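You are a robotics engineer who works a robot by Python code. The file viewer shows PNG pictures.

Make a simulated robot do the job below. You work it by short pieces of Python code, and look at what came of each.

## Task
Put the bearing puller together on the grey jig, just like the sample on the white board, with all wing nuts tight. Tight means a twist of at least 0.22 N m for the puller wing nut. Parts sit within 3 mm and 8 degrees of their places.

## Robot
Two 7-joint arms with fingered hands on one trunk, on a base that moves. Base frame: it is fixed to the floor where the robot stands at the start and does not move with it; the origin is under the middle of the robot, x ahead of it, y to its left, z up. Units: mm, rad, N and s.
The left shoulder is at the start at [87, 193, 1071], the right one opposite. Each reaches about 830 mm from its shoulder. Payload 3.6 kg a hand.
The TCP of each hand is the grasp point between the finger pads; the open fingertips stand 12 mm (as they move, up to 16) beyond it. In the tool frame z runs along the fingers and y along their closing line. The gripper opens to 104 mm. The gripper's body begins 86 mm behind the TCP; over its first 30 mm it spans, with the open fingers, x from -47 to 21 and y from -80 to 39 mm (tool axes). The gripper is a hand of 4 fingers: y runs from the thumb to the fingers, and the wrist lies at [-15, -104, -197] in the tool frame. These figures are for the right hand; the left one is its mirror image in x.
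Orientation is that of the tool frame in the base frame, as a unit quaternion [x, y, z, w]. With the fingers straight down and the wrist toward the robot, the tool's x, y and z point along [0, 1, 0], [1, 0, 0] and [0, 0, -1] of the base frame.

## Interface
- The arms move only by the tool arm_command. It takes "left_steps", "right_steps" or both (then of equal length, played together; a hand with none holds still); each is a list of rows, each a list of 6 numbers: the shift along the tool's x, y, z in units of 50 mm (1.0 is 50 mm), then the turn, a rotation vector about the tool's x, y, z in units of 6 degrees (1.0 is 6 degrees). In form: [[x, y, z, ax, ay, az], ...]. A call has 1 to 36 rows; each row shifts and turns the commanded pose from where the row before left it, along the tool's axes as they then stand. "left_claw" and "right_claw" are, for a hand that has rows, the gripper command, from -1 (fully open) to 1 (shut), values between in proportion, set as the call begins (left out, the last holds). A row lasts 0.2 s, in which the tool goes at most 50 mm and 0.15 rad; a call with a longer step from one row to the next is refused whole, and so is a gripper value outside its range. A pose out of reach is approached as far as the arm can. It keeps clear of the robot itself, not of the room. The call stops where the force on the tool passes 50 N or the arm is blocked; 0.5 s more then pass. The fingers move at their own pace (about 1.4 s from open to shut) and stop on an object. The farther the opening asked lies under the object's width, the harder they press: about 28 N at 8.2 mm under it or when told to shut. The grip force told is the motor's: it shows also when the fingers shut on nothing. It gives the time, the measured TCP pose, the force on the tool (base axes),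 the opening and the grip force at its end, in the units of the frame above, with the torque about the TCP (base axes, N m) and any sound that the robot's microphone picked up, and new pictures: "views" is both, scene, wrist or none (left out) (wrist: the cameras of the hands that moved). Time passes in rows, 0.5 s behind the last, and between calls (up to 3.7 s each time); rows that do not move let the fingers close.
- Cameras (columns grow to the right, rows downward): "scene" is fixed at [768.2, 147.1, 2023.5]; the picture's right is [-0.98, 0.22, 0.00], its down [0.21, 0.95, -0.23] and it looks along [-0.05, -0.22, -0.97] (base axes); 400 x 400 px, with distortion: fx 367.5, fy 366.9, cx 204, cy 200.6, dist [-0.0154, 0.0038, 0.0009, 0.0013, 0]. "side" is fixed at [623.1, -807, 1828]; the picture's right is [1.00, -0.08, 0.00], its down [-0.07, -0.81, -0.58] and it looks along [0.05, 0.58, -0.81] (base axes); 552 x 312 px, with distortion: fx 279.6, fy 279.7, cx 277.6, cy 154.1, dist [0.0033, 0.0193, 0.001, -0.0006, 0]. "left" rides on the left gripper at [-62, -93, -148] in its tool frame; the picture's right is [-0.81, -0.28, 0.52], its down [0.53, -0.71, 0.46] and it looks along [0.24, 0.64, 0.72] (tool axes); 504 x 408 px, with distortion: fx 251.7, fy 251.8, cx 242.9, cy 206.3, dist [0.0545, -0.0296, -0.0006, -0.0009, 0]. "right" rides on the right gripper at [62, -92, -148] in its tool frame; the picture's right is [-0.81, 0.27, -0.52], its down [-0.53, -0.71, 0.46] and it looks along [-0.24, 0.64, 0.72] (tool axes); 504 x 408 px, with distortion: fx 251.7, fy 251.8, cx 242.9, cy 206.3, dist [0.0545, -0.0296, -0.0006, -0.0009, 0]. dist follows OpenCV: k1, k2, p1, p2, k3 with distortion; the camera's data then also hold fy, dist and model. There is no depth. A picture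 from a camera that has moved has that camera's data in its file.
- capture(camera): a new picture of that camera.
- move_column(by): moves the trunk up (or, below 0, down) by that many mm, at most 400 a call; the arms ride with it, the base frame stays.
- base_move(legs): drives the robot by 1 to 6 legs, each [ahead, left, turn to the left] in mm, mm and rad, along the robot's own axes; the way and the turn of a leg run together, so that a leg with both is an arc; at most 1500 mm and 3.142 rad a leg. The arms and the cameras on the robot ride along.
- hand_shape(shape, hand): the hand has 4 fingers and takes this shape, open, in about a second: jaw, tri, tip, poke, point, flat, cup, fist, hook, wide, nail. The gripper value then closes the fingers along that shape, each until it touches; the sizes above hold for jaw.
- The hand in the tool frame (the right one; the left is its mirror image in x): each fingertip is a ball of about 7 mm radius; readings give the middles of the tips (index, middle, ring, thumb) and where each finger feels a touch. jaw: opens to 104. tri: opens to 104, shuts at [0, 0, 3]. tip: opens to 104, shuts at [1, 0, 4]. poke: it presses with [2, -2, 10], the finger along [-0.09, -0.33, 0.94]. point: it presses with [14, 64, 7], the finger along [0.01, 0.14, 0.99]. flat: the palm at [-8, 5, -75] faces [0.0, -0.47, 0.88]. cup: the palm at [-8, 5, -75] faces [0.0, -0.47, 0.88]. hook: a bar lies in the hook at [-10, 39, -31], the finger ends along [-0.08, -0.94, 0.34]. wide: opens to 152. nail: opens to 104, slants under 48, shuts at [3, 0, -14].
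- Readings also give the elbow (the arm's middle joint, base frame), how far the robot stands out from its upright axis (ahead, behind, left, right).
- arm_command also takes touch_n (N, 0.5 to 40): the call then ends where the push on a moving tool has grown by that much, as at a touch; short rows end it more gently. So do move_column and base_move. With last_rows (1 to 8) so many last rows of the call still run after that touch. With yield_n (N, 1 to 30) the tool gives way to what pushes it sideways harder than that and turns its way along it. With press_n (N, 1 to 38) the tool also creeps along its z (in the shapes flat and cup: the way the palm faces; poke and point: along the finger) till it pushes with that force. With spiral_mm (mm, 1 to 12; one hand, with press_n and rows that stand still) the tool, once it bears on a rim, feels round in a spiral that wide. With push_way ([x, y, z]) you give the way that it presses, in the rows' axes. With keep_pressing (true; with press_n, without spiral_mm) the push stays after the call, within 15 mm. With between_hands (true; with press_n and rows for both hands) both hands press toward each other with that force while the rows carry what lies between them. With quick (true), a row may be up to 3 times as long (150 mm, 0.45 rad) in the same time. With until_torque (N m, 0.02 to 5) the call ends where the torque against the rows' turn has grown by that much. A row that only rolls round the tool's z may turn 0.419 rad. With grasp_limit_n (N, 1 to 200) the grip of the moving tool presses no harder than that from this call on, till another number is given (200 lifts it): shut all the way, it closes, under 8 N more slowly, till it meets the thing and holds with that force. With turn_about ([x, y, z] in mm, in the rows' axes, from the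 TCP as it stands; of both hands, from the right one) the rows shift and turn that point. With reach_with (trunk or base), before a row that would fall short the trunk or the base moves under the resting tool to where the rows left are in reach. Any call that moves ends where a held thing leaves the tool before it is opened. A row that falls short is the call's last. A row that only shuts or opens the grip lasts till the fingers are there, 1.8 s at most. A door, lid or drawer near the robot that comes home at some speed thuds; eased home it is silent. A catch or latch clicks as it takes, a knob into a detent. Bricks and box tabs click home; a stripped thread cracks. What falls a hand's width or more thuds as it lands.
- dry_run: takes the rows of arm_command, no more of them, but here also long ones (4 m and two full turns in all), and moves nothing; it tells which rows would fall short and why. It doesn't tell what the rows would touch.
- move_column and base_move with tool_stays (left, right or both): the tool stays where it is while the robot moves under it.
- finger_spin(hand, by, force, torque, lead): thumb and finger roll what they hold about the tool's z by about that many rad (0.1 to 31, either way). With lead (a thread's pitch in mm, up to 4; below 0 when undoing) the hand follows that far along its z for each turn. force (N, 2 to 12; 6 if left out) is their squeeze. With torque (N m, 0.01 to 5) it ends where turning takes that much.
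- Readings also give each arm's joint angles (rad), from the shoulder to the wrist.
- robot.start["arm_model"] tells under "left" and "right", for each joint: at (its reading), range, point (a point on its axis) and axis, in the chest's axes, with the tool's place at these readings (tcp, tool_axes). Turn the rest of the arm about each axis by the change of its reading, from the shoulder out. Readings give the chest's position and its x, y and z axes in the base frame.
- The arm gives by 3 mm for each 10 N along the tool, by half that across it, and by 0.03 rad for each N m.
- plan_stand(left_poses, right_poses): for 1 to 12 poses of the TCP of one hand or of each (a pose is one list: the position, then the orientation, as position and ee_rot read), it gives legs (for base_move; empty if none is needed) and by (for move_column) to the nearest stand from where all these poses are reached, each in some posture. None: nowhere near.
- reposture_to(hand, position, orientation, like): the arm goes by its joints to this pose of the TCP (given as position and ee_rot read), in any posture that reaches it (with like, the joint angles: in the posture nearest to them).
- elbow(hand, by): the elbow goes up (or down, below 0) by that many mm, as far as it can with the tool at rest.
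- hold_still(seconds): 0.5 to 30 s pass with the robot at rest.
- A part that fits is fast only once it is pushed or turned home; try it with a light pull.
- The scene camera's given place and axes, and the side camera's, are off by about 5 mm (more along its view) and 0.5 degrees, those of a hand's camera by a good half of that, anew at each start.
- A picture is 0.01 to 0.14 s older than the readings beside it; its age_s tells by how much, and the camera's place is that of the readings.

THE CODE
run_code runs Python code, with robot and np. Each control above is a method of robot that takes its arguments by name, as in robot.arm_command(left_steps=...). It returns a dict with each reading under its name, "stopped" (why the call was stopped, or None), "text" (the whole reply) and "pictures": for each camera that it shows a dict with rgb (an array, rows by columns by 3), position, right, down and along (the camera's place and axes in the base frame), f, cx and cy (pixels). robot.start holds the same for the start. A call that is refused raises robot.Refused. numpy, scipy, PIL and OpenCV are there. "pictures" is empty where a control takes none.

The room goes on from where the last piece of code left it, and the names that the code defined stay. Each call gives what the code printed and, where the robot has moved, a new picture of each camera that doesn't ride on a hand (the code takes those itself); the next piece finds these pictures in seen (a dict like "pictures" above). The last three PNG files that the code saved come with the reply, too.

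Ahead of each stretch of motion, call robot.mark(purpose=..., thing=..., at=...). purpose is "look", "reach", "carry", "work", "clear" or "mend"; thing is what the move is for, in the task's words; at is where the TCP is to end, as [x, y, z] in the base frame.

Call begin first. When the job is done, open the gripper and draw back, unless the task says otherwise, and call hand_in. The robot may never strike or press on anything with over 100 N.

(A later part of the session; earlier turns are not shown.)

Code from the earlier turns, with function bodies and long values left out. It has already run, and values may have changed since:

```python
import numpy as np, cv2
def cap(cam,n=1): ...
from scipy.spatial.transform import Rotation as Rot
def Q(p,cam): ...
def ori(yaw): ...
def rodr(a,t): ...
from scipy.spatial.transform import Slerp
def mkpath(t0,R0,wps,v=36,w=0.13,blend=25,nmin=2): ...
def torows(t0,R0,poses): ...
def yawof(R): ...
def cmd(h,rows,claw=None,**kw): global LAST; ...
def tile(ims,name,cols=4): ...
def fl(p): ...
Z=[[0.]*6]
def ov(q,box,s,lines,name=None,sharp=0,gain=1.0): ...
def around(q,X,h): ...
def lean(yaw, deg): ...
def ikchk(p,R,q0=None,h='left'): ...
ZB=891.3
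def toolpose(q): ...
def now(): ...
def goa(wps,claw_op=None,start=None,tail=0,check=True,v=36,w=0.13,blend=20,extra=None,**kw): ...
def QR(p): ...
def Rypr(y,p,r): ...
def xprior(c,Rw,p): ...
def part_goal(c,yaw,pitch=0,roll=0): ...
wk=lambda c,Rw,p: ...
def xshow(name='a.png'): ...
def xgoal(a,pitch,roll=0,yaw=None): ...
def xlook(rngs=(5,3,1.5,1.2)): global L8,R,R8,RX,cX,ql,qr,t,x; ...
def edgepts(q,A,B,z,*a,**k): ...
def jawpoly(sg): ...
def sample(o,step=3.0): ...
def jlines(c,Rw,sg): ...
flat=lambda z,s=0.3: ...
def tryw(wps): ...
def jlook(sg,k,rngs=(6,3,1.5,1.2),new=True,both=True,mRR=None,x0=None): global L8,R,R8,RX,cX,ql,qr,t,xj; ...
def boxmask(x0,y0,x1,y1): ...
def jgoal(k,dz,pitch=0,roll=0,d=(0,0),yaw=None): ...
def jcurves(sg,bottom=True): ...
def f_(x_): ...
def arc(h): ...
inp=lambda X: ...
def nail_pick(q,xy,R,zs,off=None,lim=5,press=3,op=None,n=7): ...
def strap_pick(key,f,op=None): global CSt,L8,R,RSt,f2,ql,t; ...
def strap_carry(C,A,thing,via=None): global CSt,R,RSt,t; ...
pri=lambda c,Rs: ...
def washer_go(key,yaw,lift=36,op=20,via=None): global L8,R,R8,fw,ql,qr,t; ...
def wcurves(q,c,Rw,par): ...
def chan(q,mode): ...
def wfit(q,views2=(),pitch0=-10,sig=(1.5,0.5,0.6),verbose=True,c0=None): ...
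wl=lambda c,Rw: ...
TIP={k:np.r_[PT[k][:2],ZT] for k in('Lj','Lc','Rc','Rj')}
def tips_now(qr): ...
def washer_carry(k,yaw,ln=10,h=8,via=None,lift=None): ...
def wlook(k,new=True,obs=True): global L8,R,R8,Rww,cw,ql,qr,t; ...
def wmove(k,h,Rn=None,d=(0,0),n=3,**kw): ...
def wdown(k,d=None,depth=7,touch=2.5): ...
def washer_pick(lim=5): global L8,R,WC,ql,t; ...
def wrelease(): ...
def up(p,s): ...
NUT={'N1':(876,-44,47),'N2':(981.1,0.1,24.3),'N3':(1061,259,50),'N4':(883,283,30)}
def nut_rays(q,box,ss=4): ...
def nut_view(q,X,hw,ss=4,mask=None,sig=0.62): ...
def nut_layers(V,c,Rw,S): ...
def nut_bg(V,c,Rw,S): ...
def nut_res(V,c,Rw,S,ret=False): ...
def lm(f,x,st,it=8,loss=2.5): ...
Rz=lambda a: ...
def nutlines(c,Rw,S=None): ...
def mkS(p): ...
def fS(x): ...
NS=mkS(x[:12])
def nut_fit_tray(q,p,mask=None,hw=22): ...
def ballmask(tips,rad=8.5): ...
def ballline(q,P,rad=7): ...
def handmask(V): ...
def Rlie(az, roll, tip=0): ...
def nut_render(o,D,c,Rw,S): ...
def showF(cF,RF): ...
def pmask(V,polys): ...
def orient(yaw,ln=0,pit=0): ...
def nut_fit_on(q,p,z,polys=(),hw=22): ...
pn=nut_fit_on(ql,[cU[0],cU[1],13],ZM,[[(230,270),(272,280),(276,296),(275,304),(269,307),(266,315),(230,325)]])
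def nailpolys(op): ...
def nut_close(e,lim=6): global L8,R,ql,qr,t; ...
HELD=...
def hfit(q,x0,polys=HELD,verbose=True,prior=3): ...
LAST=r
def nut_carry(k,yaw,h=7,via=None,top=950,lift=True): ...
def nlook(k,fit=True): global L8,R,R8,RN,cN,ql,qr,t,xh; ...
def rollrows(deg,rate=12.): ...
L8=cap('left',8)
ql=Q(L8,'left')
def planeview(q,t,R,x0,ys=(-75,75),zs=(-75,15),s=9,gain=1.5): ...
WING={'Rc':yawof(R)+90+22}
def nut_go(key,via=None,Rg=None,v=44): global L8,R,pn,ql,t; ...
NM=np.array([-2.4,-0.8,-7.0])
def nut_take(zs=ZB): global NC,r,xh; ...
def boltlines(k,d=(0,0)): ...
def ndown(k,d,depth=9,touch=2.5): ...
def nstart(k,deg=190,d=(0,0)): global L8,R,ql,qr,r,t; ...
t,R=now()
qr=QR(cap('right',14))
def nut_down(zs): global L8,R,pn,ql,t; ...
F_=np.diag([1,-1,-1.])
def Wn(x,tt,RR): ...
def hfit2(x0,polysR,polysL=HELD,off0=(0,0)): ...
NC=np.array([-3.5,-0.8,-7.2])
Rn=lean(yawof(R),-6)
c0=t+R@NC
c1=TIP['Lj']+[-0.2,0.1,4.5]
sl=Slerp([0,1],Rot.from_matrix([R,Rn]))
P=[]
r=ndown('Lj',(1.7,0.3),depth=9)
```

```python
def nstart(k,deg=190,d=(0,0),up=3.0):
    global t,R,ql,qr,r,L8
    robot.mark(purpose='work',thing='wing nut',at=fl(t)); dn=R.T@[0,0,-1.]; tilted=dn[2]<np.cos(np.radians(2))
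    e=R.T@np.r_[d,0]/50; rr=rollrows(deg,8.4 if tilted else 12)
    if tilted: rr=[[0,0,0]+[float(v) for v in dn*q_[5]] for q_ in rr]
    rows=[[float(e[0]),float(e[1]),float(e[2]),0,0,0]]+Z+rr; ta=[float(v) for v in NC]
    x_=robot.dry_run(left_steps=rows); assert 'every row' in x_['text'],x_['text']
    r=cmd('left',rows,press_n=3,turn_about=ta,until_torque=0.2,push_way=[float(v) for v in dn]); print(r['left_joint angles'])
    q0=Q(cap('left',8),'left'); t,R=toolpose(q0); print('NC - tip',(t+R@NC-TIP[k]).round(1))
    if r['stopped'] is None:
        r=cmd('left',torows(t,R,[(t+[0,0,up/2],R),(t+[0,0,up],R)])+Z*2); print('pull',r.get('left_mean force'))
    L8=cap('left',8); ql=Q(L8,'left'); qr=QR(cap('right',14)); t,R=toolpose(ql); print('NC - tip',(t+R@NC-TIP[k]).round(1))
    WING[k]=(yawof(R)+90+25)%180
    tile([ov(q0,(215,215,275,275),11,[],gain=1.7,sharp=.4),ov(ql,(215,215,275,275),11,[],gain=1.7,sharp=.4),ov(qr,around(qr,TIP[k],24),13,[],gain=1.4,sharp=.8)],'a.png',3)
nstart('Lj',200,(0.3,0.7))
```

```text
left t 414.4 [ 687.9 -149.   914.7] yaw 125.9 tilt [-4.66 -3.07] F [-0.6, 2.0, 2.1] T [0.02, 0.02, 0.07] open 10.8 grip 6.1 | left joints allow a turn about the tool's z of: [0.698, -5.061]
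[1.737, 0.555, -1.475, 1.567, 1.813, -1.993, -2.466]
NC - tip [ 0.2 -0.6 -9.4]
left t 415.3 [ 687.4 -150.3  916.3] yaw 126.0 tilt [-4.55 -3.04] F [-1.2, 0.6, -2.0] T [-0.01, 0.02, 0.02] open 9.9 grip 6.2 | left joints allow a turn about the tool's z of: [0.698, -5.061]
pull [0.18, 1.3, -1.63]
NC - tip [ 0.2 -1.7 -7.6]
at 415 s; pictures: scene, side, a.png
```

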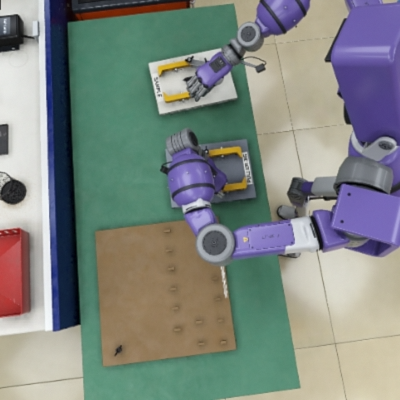

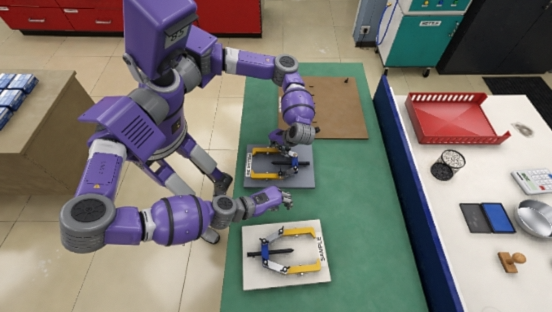

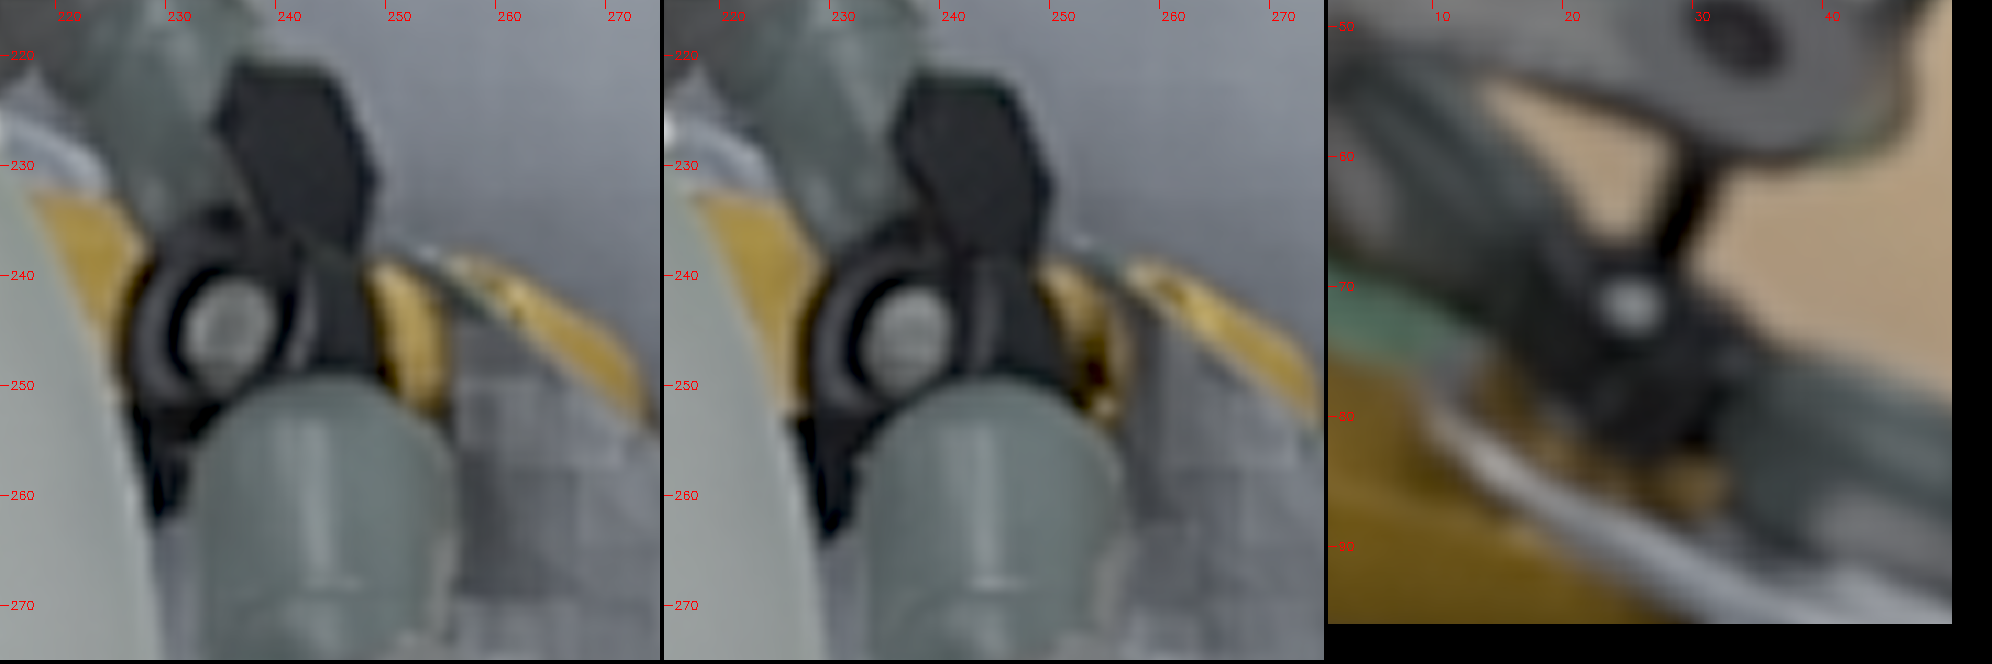

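```python
def pose7(p,Rm): return [float(v) for v in np.r_[p,Rot.from_matrix(Rm).as_quat()]]
x,y,a=NUT['N3']; tR=np.array(LAST['right_position']); print(LAST['right_ee_rot'])
for dy in(0,10,20):
    Rg=ori(a-90+dy); pN=np.r_[x+8,y+4,ZB-2]-Rg@NM
    A=[pose7(pN,Rg),pose7(pN+[0,0,40],Rg)]
    B=[pose7(TIP['Lc']-[0,0,14],ori(w_)) for w_ in(-30,-120,-215)]+[pose7(TIP[k]+[0,0,2],ori(w_)) for k in('Rj','Rc','Lj') for w_ in(-50,-150)]
    for L in(A,A+B):
        o=robot.plan_stand(left_poses=L); print(dy,len(L),o['text'][:300].replace('\n',' | '))
print(LAST['text'])
```

```text
[0.515, 0.827, 0.142, 0.175]
0 2 legs: [[-75.0, 900.0, 0.0], [0.0, 0.0, -0.524]] | by: 0.0
0 11 legs: None | by: None
10 2 legs: [[-75.0, 900.0, 0.0], [0.0, 0.0, -0.524]] | by: 0.0
10 11 legs: None | by: None
20 2 legs: [[-225.0, 375.0, 0.0], [0.0, 0.0, -0.524]] | by: -100.0
20 11 legs: [[-150.0, 225.0, 0.0], [0.0, 0.0, -1.047]] | by: -100.0
t: 415.3
left_position: [687.4, -150.3, 916.3]
left_ee_rot: [-0.309, 0.95, -0.013, -0.046]
left_force: [-1.2, 0.6, -2.0]
left_mean force: [0.18, 1.3, -1.63]
left_ft_torque: [-0.01, 0.02, 0.02]
left_opening: 9.9
left_finger_force: 6.2
left_shape: nail
left_fingertips: [[-3.6, 11.2, -14.0], [9.2, -2.4, -59.8], [24.7, -4.6, -65.4], [-3.6, -14.1, -15.2]]
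left_touch: [[-4.2, 6.8, -13.3], -, -, [-3.6, -8.1, -15.2]]
left_joint angles: [1.789, 0.56, -1.541, 1.573, 1.854, -1.955, -2.471]
left_elbow: [721.8, 54.0, 1143.2]
right_position: [665.4, -427.5, 1001.0]
right_ee_rot: [0.515, 0.827, 0.142, 0.175]
right_force: [-0.6, -0.6, 0.4]
right_mean force: [-0.19, 0.11, -0.3]
right_ft_torque: [-0.01, 0.01, -0.03]
right_opening: 13.0
right_finger_force: 0.1
right_shape: jaw
right_fingertips: [[6.1, 15.5, 3.8], [-10.7, 14.8, 5.1], [-26.4, 15.0, 0.1], [0.2, -15.5, 2.4]]
right_joint angles: [-0.707, 2.199, 0.785, 1.96, -0.056, 0.007, 1.545]
right_elbow: [245.7, -553.9, 1266.8]
left joints allow a turn about the tool's z of: [0.698, -5.061]
trunk travel left (down, up): [-436.0, 101.0]
robot x, y, heading: [264.2, -52.2, -0.551]
stands out: [582.0, 260.0, 399.0, 511.0]
chest position: [300.3, -77.1, 1210.9]
chest axes: [[0.7709, -0.477, -0.4222], [0.5261, 0.8504, -0.0001], [0.3591, -0.222, 0.9065]]
stops so far: 1
at 415 s; pictures: scene, side
```

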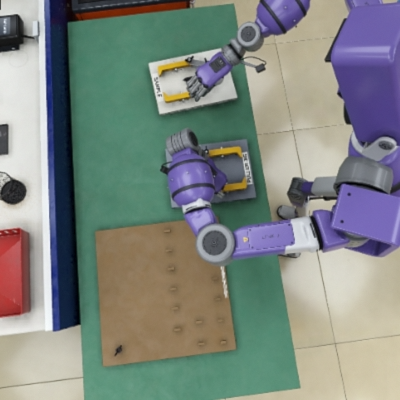

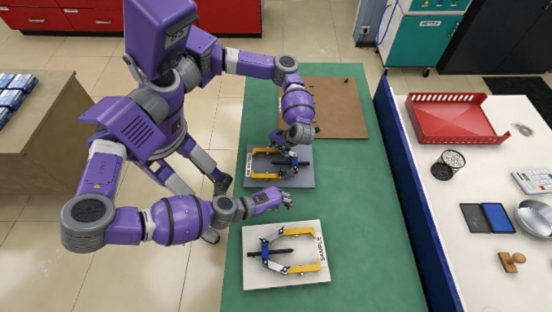

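```python
t,R=now()
for dy,ln,pit in((30,-6,-1),(35,-6,-1),(40,-6,-1),(35,-7,-2),(40,-5,-2),(30,-9,-2),(35,-9,-1)):
    Rg=orient(a-90+dy,ln,pit); out=[]
    for m in(0,6,12):
        p=np.r_[x+m*.92,y+m*.39,ZB-1]-Rg@NM
        rows=torows(t,R,mkpath(t,R,[(t+[0,0,30],R),(np.array([850,0,960.]),ori(-120)),(p+[-20,-20,40],Rg),(p,Rg)],v=90,w=0.33,blend=1)); s=robot.dry_run(left_steps=rows)['text']
        out.append('ok' if 'every row' in s else s[s.find('(')+1:s.find('rad')])
    print(dy,ln,pit,out)
```

```text
30 -6 -1 ['ok', 'ok', 'ok']
35 -6 -1 ['ok', 'ok', 'ok']
40 -6 -1 ['ok', 'ok', 'ok']
35 -7 -2 ['ok', 'ok', 'ok']
40 -5 -2 ['ok', 'ok', 'ok']
30 -9 -2 ['ok', 'ok', 'ok']
35 -9 -1 ['ok', 'ok', 'ok']
at 415 s; pictures: scene, side
```

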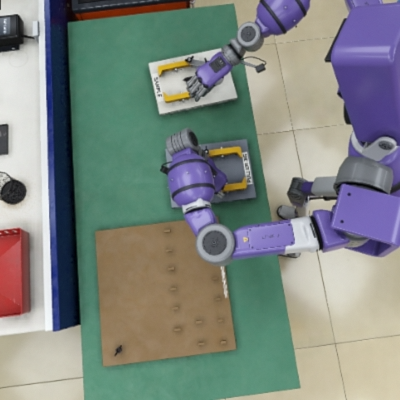

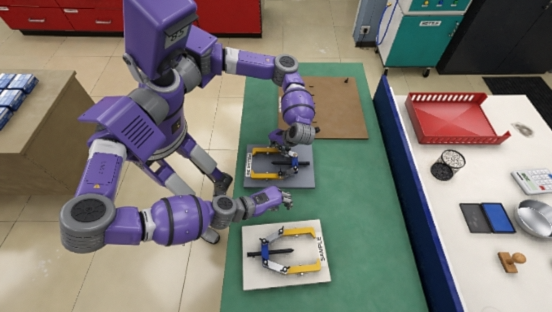

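```python
for dy,ln,pit in((30,0,0),(30,-3,-1),(25,-4,-1),(25,-6,-1),(20,-6,-1),(15,-6,-1)):
    Rg=orient(a-90+dy,ln,pit); out=[]
    for m in(0,8,16):
        p=np.r_[x+m*.92,y+m*.39,ZB-1]-Rg@NM
        rows=torows(t,R,mkpath(t,R,[(t+[0,0,30],R),(np.array([850,0,960.]),ori(-120)),(p+[-20,-20,40],Rg),(p,Rg)],v=90,w=0.33,blend=1)); s=robot.dry_run(left_steps=rows)['text']
        out.append('ok' if 'every row' in s else s[s.find('(')+1:s.find('rad')])
    print(dy,ln,pit,out)
Rg=orient(a-90+28,-5,-1); ikchk(np.r_[x,y,ZB-1]-Rg@NM,Rg,q0=np.array([1.7,1.5,-1.6,0.8,2.0,-0.9,-0.3]))
```

```text
30 0 0 ['row 15: the arm is stretched; short by 4.0 mm and 0.0 ', 'row 15: the arm is stretched; short by 15.0 mm and 0.0 ', 'row 15: the arm is stretched; short by 26.0 mm and 0.0 ']
30 -3 -1 ['ok', 'row 15: the arm is stretched; short by 3.0 mm and 0.0 ', 'row 15: the arm is stretched; short by 15.0 mm and 0.0 ']
25 -4 -1 ['ok', 'row 14: the arm is stretched; short by 9.0 mm and 0.0 ', 'row 14: the arm is stretched; short by 20.0 mm and 0.0 ']
25 -6 -1 ['ok', 'ok', 'row 14: the arm is stretched; short by 14.0 mm and 0.0 ']
20 -6 -1 ['ok', 'row 14: the arm is stretched; short by 11.0 mm and 0.0 ', 'row 14: the arm is stretched; short by 23.0 mm and 0.0 ']
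15 -6 -1 ['row 14: the arm is stretched; short by 10.0 mm and 0.0 ', 'row 14: the arm is stretched; short by 22.0 mm and 0.0 ', 'row 14: the arm is stretched; short by 33.0 mm and 0.0 ']
ik 0.0005 [ 1.66  1.14 -1.54  0.51  2.03 -0.68 -0.58] elbow [ 685.  231. 1150.] wrist [ 959.  291. 1080.] cam [ 952.  218. 1024.]
at 415 s; pictures: scene, side
```

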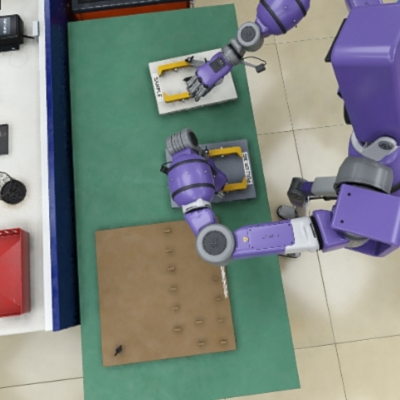

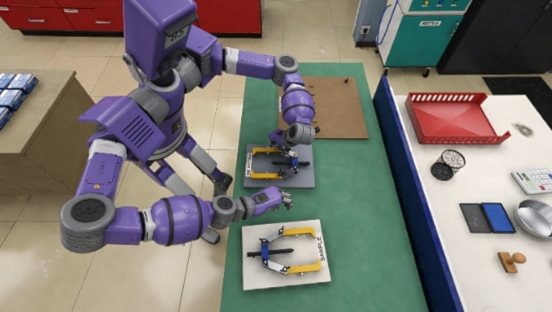

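```python
NM=np.array([-3.1,-0.8,-7.0]); Rg=orient(a-90+29,-5.5,-1.5)
def nut_down(zs):
    global pn,ql,t,R,L8
    t0,R0=toolpose(ql); R2=R0; p1=np.r_[pn[:2],zs+4]-R2@NM
    goa([(np.r_[p1[:2],t0[2]-7],R2),(p1,R2)],start=(t0,R0),v=8,blend=3)
    L8=cap('left',8); ql=Q(L8,'left'); t,R=toolpose(ql); pn=nut_fit_on(ql,pn,zs,nailpolys(24))
    e=np.r_[pn[:2],zs]-t-R@NM; h=-e[2]; e[2]=0; e=R.T@e; e[2]=h; print('left over',e.round(1))
    tile([ov(ql,(205,215,295,305),9,nutlines(np.r_[pn[:2],zs],Rz(pn[2])),gain=1.5,sharp=.4)],'b.png',1)
    return e
nut_go('N3',Rg=Rg,via=[(np.array([800,0,958.]),ori(-150)),(np.array([960,175,950.]),ori(-62))])
qr=QR(cap('right',14))
tile([ov(qr,around(qr,TIP['Lj'],24),14,nutlines(np.r_[TIP['Lj'][:2],925.5],Rz(WING['Lj'])),gain=1.4,sharp=.8),cv2.resize(ql['rgb'],None,fx=1.8,fy=1.8)],'b.png',2)
```

```text
left t 416.8 [ 687.3 -151.   917.2] yaw 125.9 tilt [-4.55 -3.04] F [0.1, -1.1, -1.4] T [0.0, 0.02, -0.02] open 24.0 grip 0.2 | left joints allow a turn about the tool's z of: [0.698, -5.061]
left t 423.3 [1065.2  262.4  901.6] yaw -15.2 tilt [3.07 4.66] F [0.0, -0.6, 0.3] T [-0.01, 0.03, 0.02] open 24.4 grip 0.0 | left joints allow a turn about the tool's z of: [0.0, 0.0]
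[1.714, 1.211, -1.569, 0.632, 1.932, -0.663, -0.457]
nut [1058.51  258.44   45.32] 0.88
at 423 s; pictures: scene, side, a.png, b.png
```

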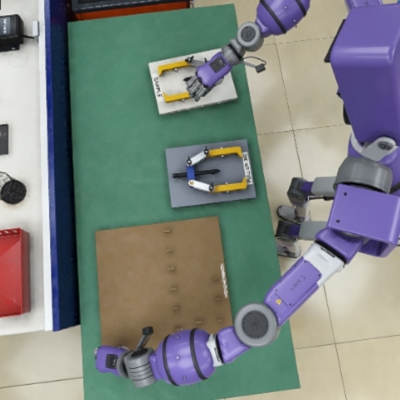

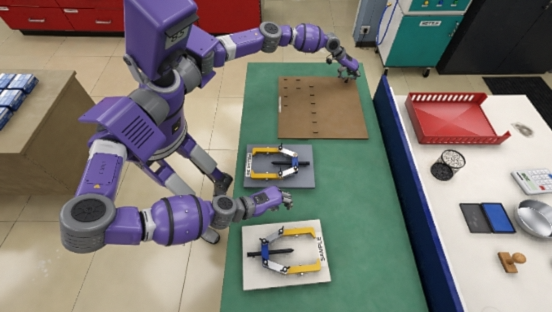

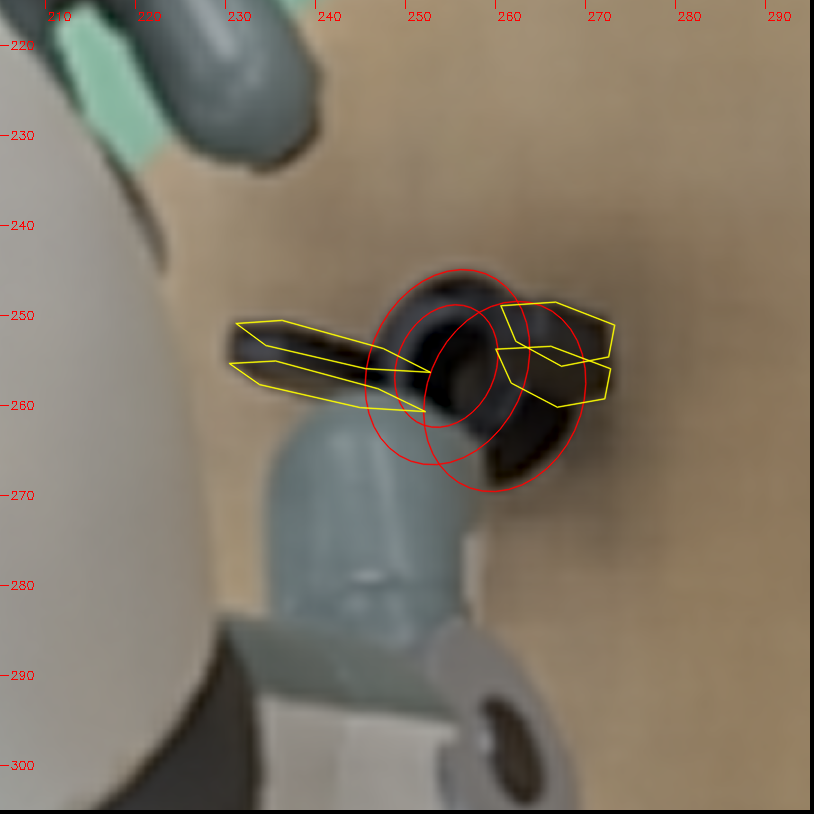

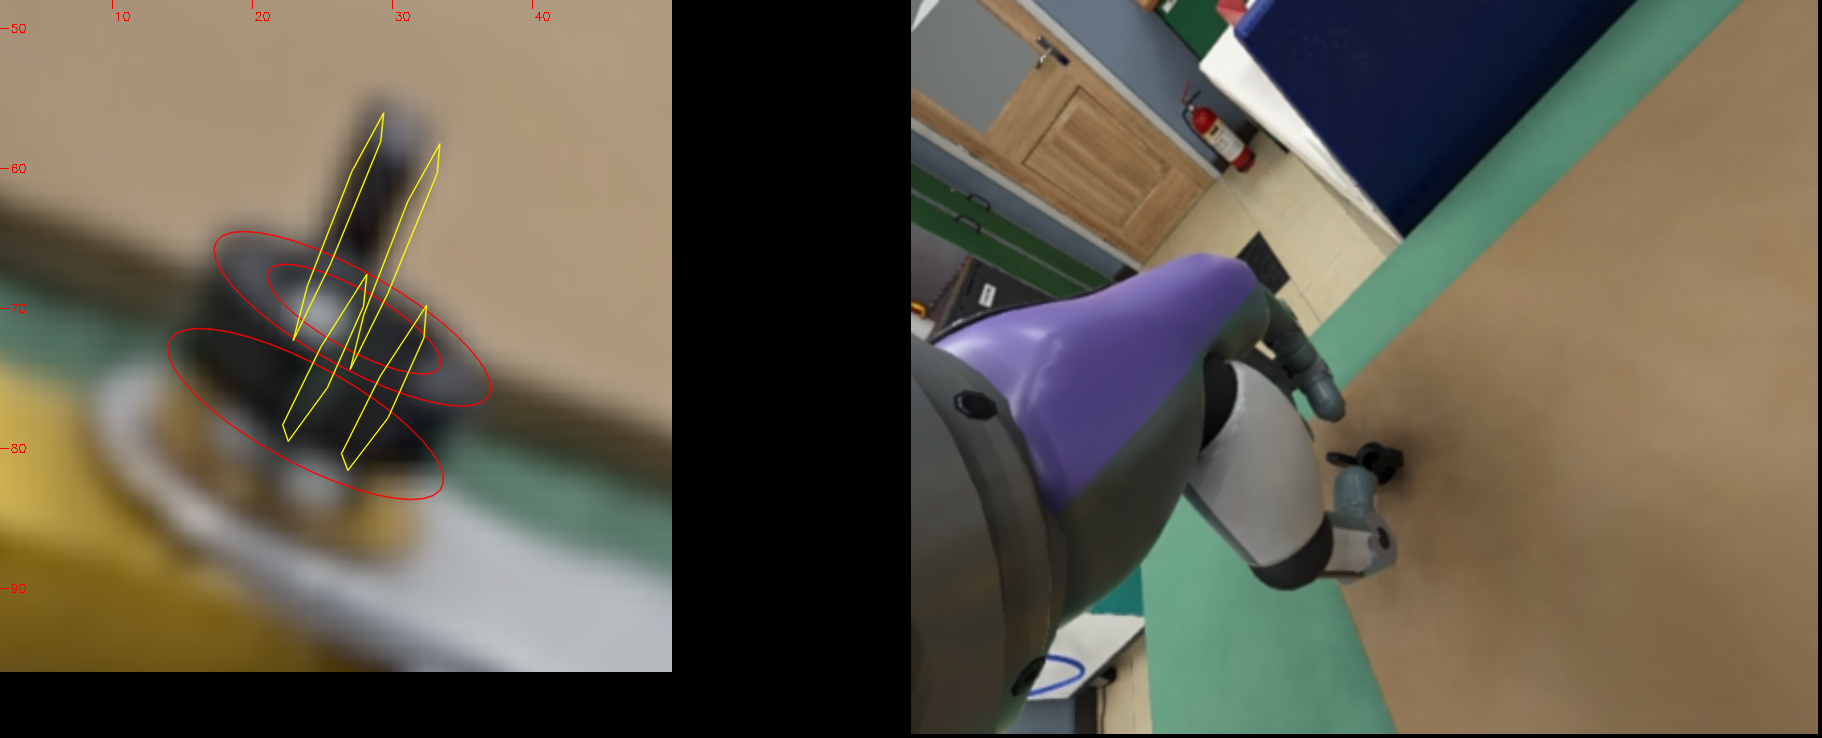

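```python
WING['Lj']=58
e=nut_down(ZB); print(LAST['left_joint angles'],LAST.get('left_touch'))
```

```text
left t 424.4 [1060.2  260.5  890.5] yaw -15.4 tilt [3.   4.74] F [-0.3, 0.9, -0.3] T [-0.02, 0.01, 0.01] open 24.4 grip 0.1 | left joints allow a turn about the tool's z of: [0.0, 0.0]
nut [1061.25  261.54   45.93] 0.82
left over [3.  0.4 7.1]
[1.681, 1.215, -1.567, 0.654, 1.937, -0.63, -0.445] None
at 424 s; pictures: scene, side, b.png
```

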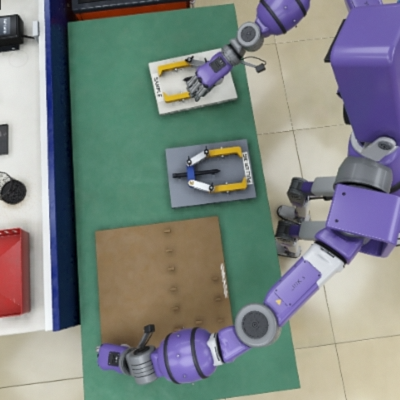

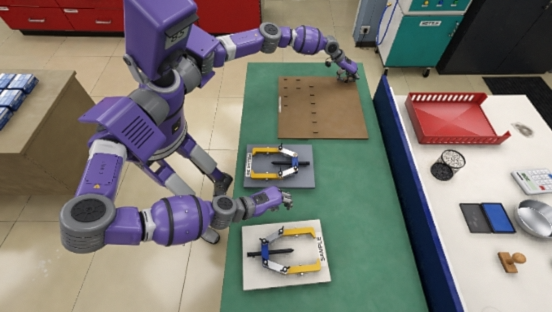

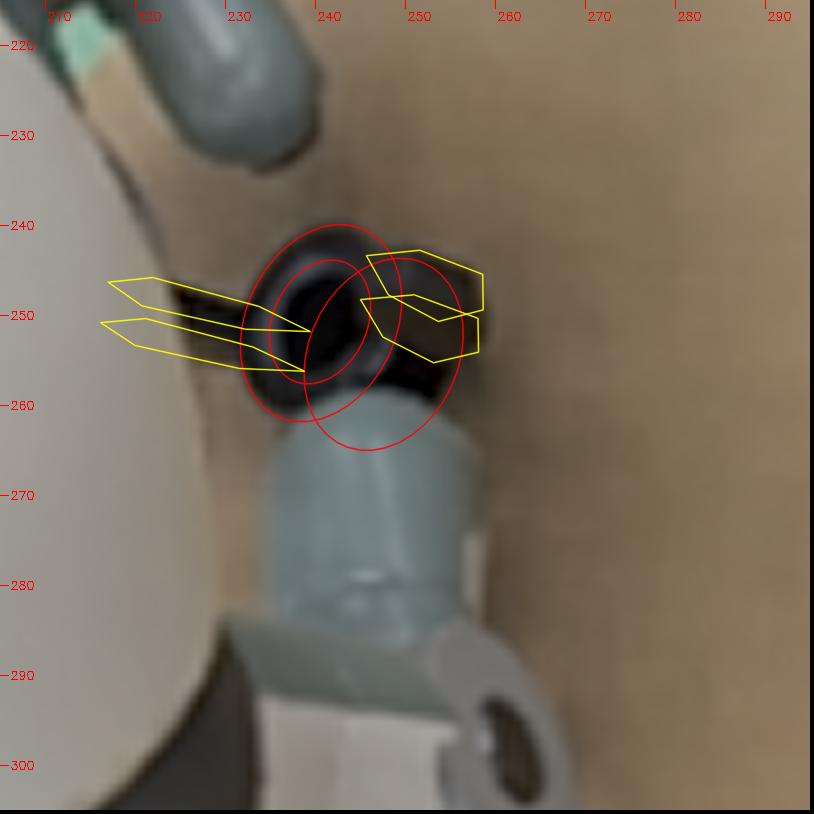

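```python
dn=[float(v) for v in R.T@[0,0,-1.]]; sh=np.r_[2.6,0.2,0]; sh=sh-np.array(dn)*(sh@dn)+np.array(dn)*2
r=cmd('left',[[float(v/50) for v in sh]+[0,0,0]]+Z*6,press_n=3,push_way=dn); print(r.get('left_mean force'),r.get('left_touch'),r['left_fingertips'])
L8=cap('left',8); ql=Q(L8,'left'); t,R=toolpose(ql)
tc=[np.array(c) for c in r['left_touch'] if c is not None and c[2]>-11] if r.get('left_touch') else []
zs=np.mean([(t+R@c)[2] for c in tc]) if tc else ZB; print('surface by touch',zs)
pn=nut_fit_on(ql,pn,zs,nailpolys(24)); e=R.T@(np.r_[pn[:2],zs]-t)-NM; print('left over',e.round(1))
tile([ov(ql,(205,215,295,305),9,nutlines(np.r_[pn[:2],zs],Rz(pn[2])),gain=1.5,sharp=.4)],'b.png',1)
```

```text
left t 426.2 [1061.9  263.8  882.7] yaw -15.2 tilt [3.18 4.88] F [-0.2, -0.1, 2.7] T [0.02, 0.02, -0.01] open 24.6 grip 0.0 | left joints allow a turn about the tool's z of: [0.0, 0.0]
[-0.16, 0.19, 1.67] [[-6.3, 15.3, -6.9], None, None, [-2.7, -20.9, -6.3]] [[-2.7, 18.2, -13.7], [9.2, -4.2, -47.2], [24.9, -7.2, -54.6], [-1.1, -19.5, -15.0]]
surface by touch 891.48586353029
nut [1061.61  259.07   45.99] 0.85
left over [0.1 1.9 0.7]
at 426 s; pictures: scene, side, b.png
```

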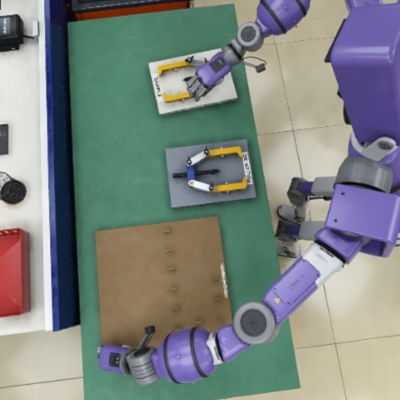

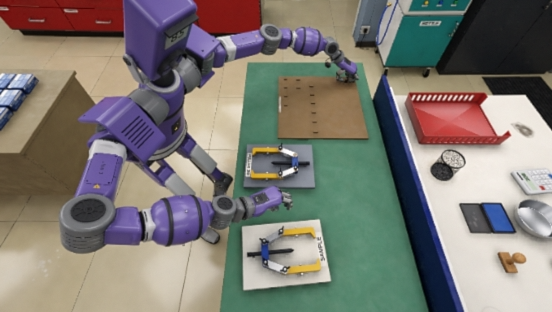

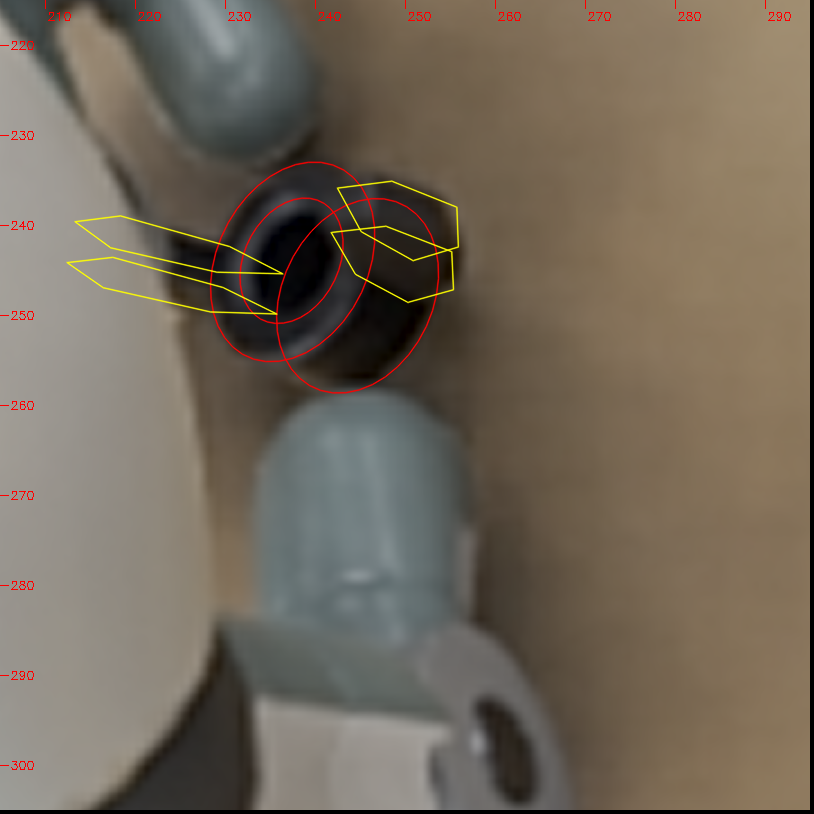

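```python
r=cmd('left',Z*3,claw=1,grasp_limit_n=6,press_n=3,push_way=dn); print(r.get('left_mean force'),r['left_fingertips'],r.get('left_touch'))
qA=Q(cap('left',8),'left'); t,R=toolpose(qA); xh,(c_,R_)=hfit(qA,[-3.1,-0.6,-7,-22,0,-6]); ims=[ov(qA,(210,215,270,275),11,nutlines(c_,R_),gain=1.9,sharp=.4)]
if 8<r['left_opening']<16:
    robot.mark(purpose='carry',thing='wing nut',at=fl(TIP['Lc']-[0,0,12]))
    r=cmd('left',torows(t,R,[(t+[0,0,3],R),(t+[-1,-0.5,7],R)])+Z*4); print(r['left_fingertips'],r.get('left_touch'))
    ql=Q(cap('left',8),'left'); t,R=toolpose(ql); xh,(c_,R_)=hfit(ql,xh); ims+=[ov(ql,(210,215,270,275),11,nutlines(c_,R_),gain=1.9,sharp=.4),ov(ql,(210,215,270,275),11,[],gain=1.9,sharp=.4)]
tile(ims,'a.png',3)
```

```text
left t 427.3 [1062.1  261.8  882.6] yaw -15.2 tilt [3.18 4.88] F [-0.4, -1.0, 1.6] T [-0.01, -0.02, -0.01] open 13.3 grip 5.8 | left joints allow a turn about the tool's z of: [0.0, 0.0]
[-0.03, 0.18, 2.56] [[-3.4, 11.6, -15.5], [9.0, -4.0, -49.1], [24.7, -7.5, -56.2], [-3.2, -15.3, -15.3]] [[-5.0, 8.5, -12.3], None, None, [-2.9, -9.1, -14.0]]
in hand [ -3.3  -1.3  -6.9 -28.8   6.5  -6.4] [0.14 0.17 0.22 0.21 0.45 0.43] 1.53
left t 428.7 [1061.3  264.2  888.5] yaw -15.2 tilt [3.18 4.88] F [0.4, -1.1, 0.8] T [0.01, 0.01, 0.01] open 10.2 grip 6.1 | left joints allow a turn about the tool's z of: [0.0, 0.0]
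[[-3.8, 12.8, -14.1], [8.8, -3.1, -58.0], [25.4, -4.5, -64.6], [-1.5, -14.3, -14.3]] [[-2.4, 6.9, -12.9], None, None, [-1.7, -8.5, -13.9]]
in hand [ -4.4  -1.7  -8.8 -27.6   2.6  -8.7] [0.11 0.16 0.21 0.15 0.31 0.27] 1.79
at 429 s; pictures: scene, side, a.png
```

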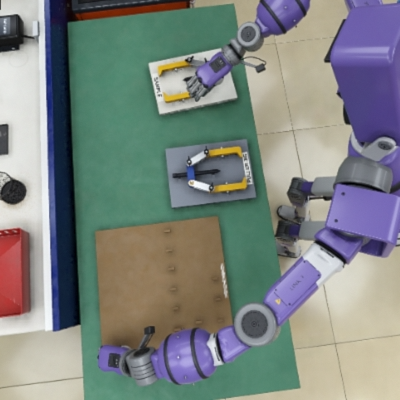

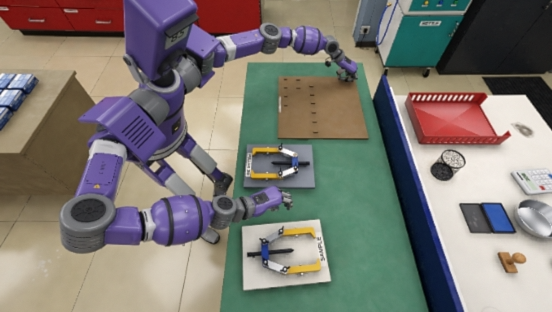

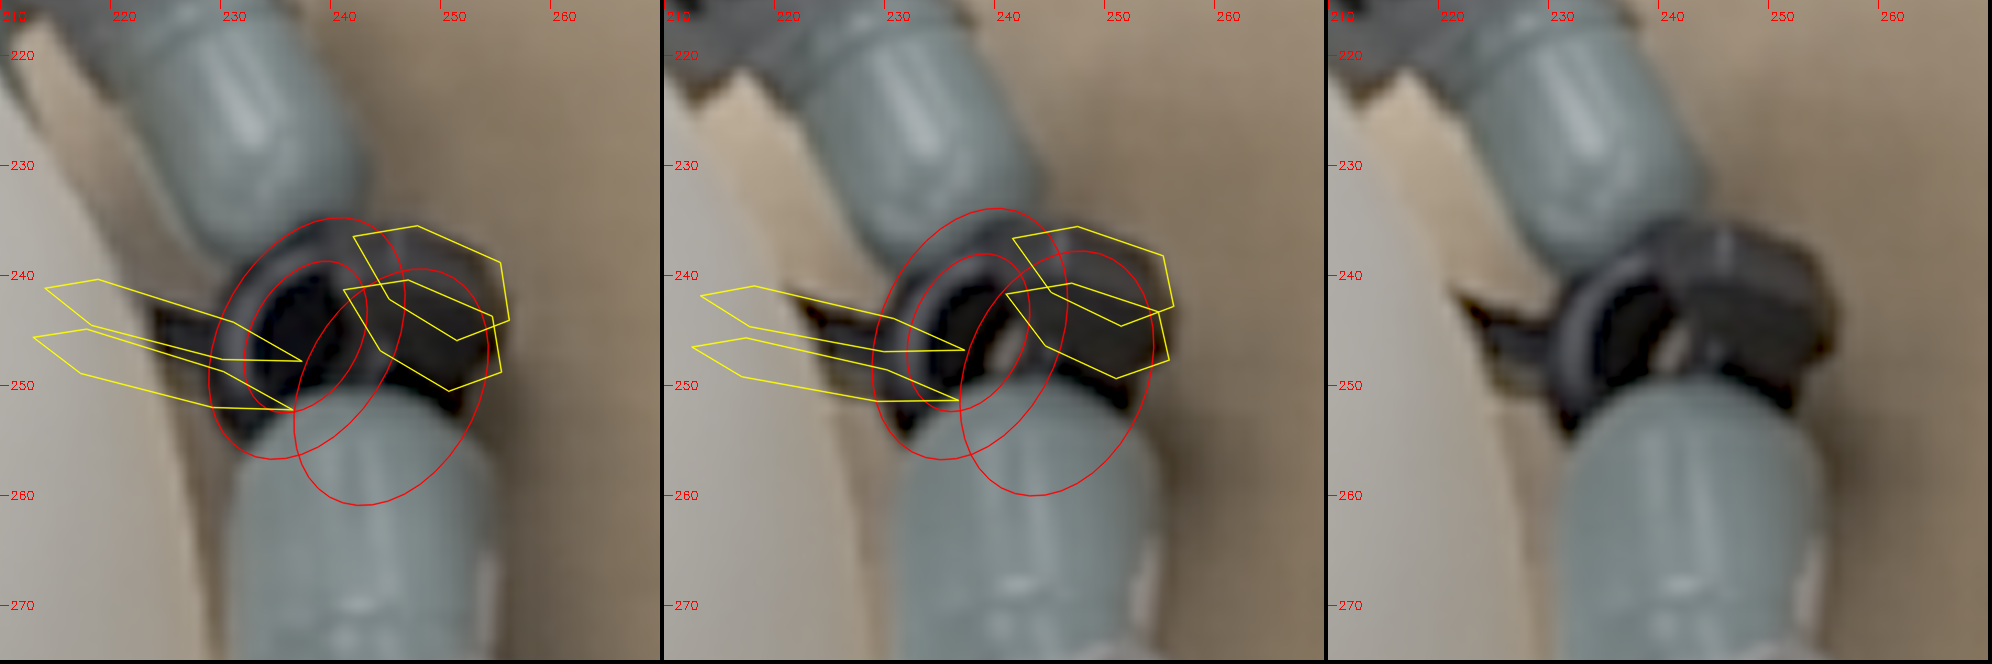

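```python
NC=np.array([-3.6,-0.8,-7.2]); t,R=now(); Rg=lean(-8,-6); pg=TIP['Lc']+[0,0,8]-Rg@NC
robot.mark(purpose='carry',thing='wing nut',at=fl(pg-[0,0,14]))
r=goa([(t+[-12,-8,26],R),(np.array([830,-60,952.]),Rg),(pg+[0,0,15],Rg),(pg,Rg)],v=40,w=0.14,blend=22); print(r.get('left_touch'),r['left_joint angles'])
xh=np.array([-3.6,-0.8,-7.2,-28,2,-7]); nlook('Lc')
tile([ov(q_,around(q_,TIP['Lc']-[0,0,6],h_),560/(2*h_),boltlines('Lc'),gain=1.3,sharp=.5) for q_,h_ in((ql,20),(qr,16))],'b.png',2)
```

```text
left t 432.4 [ 749.  -176.9  933.9] yaw -8.0 tilt [0.66 5.88] F [0.0, -1.0, 0.1] T [0.0, 0.0, 0.0] open 10.2 grip 5.8 | left joints allow a turn about the tool's z of: [4.363, -1.396]
[[-2.4, 6.8, -13.4], None, None, [-4.0, -8.3, -13.9]] [1.827, 0.733, -1.648, 2.117, 0.759, -1.717, 1.761]
reg ['far30', 'left10', 'right17'] [ 0.63 -1.08  0.34] [ 0.03  0.02 -0.11] rms 0.28
in hand [ -4.5  -1.5  -8.  -27.7   4.4 -10.1] [0.05 0.06 0.09 0.08 0.16 0.16] 3.83
nut - tip [-0.6 -3.1 10.9]  by NC [ 0.2 -2.2 10.2]
at 432 s; pictures: scene, side, a.png, b.png
```

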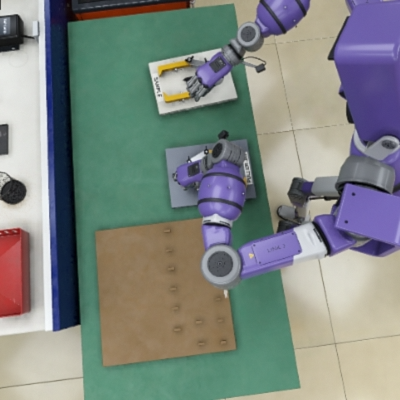

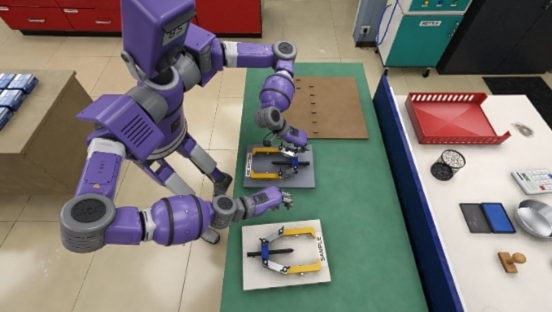

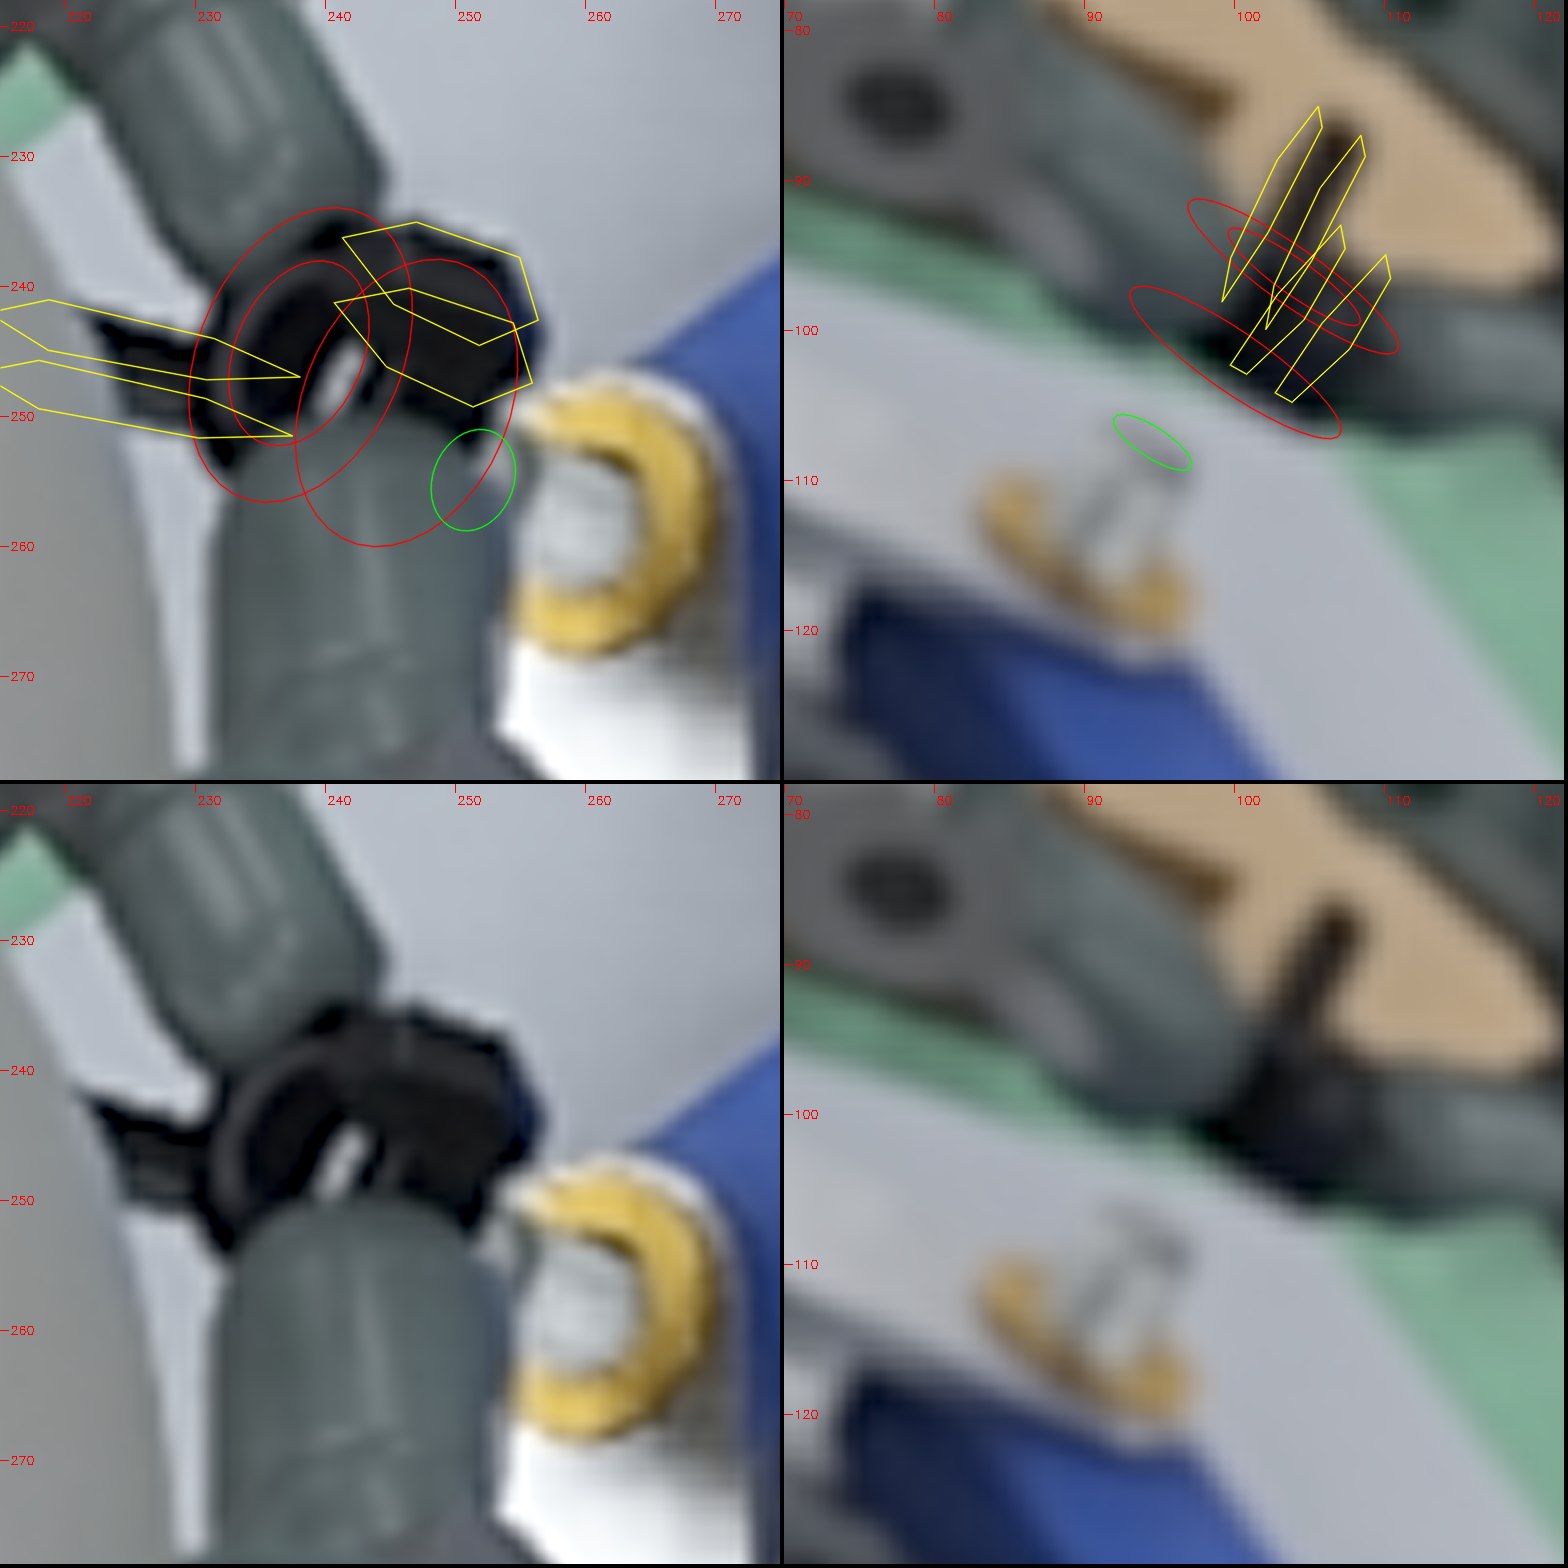

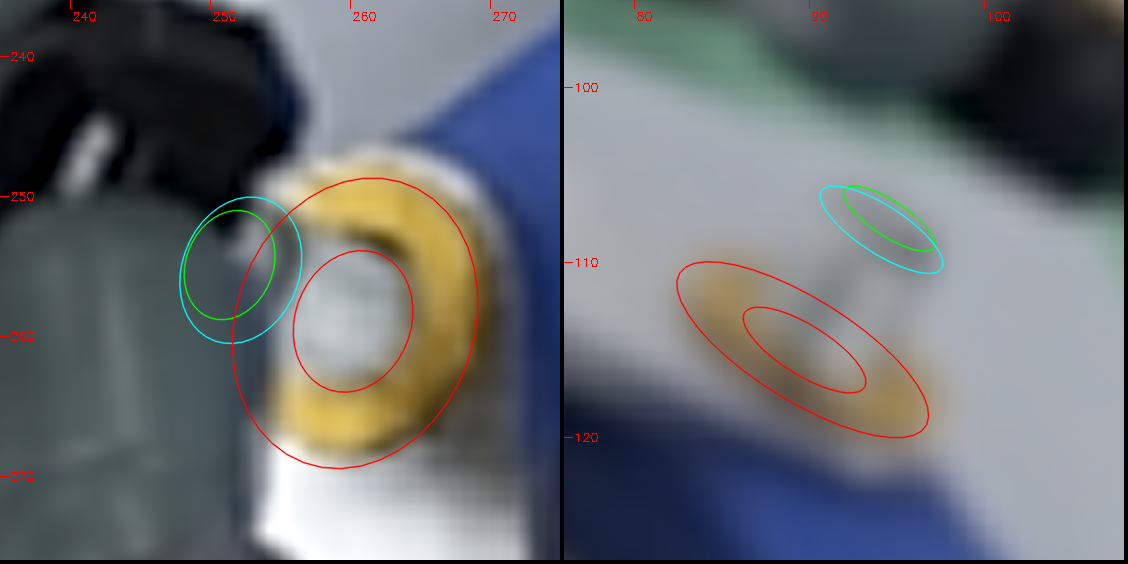

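```python
r=ndown('Lc',(0.0,2.5),depth=8.5); nlook('Lc')
```

```text
left t 435.3 [ 746.2 -176.1  919.3] yaw -8.0 tilt [0.66 5.88] F [1.3, 0.9, 0.1] T [-0.02, -0.02, 0.01] open 10.0 grip 5.6 | left joints allow a turn about the tool's z of: [4.363, -1.396] / stopped in row 12 (left hand): the force on the tool changed by as much as was asked; the commanded pose now lies on the row's line, as far along as the tool got
[[-3.5, 10.8, -14.5], [9.2, -1.9, -58.5], [25.2, -4.3, -65.1], [-1.5, -14.3, -14.3]] [[-2.0, 6.2, -9.9], None, None, [-2.6, -9.5, -14.9]]
reg ['far31', 'left7', 'right17'] [ 0.5  -1.28  0.5 ] [ 0.04  0.02 -0.07] rms 0.35
in hand [ -5.   -2.   -8.9 -26.4  -1.6  -9.5] [0.08 0.1  0.14 0.12 0.26 0.27] 3.34
nut - tip [-3.  -1.6 -3.5]  by NC [-1.6 -0.2 -5. ]
at 435 s; pictures: scene, side, a.png
```

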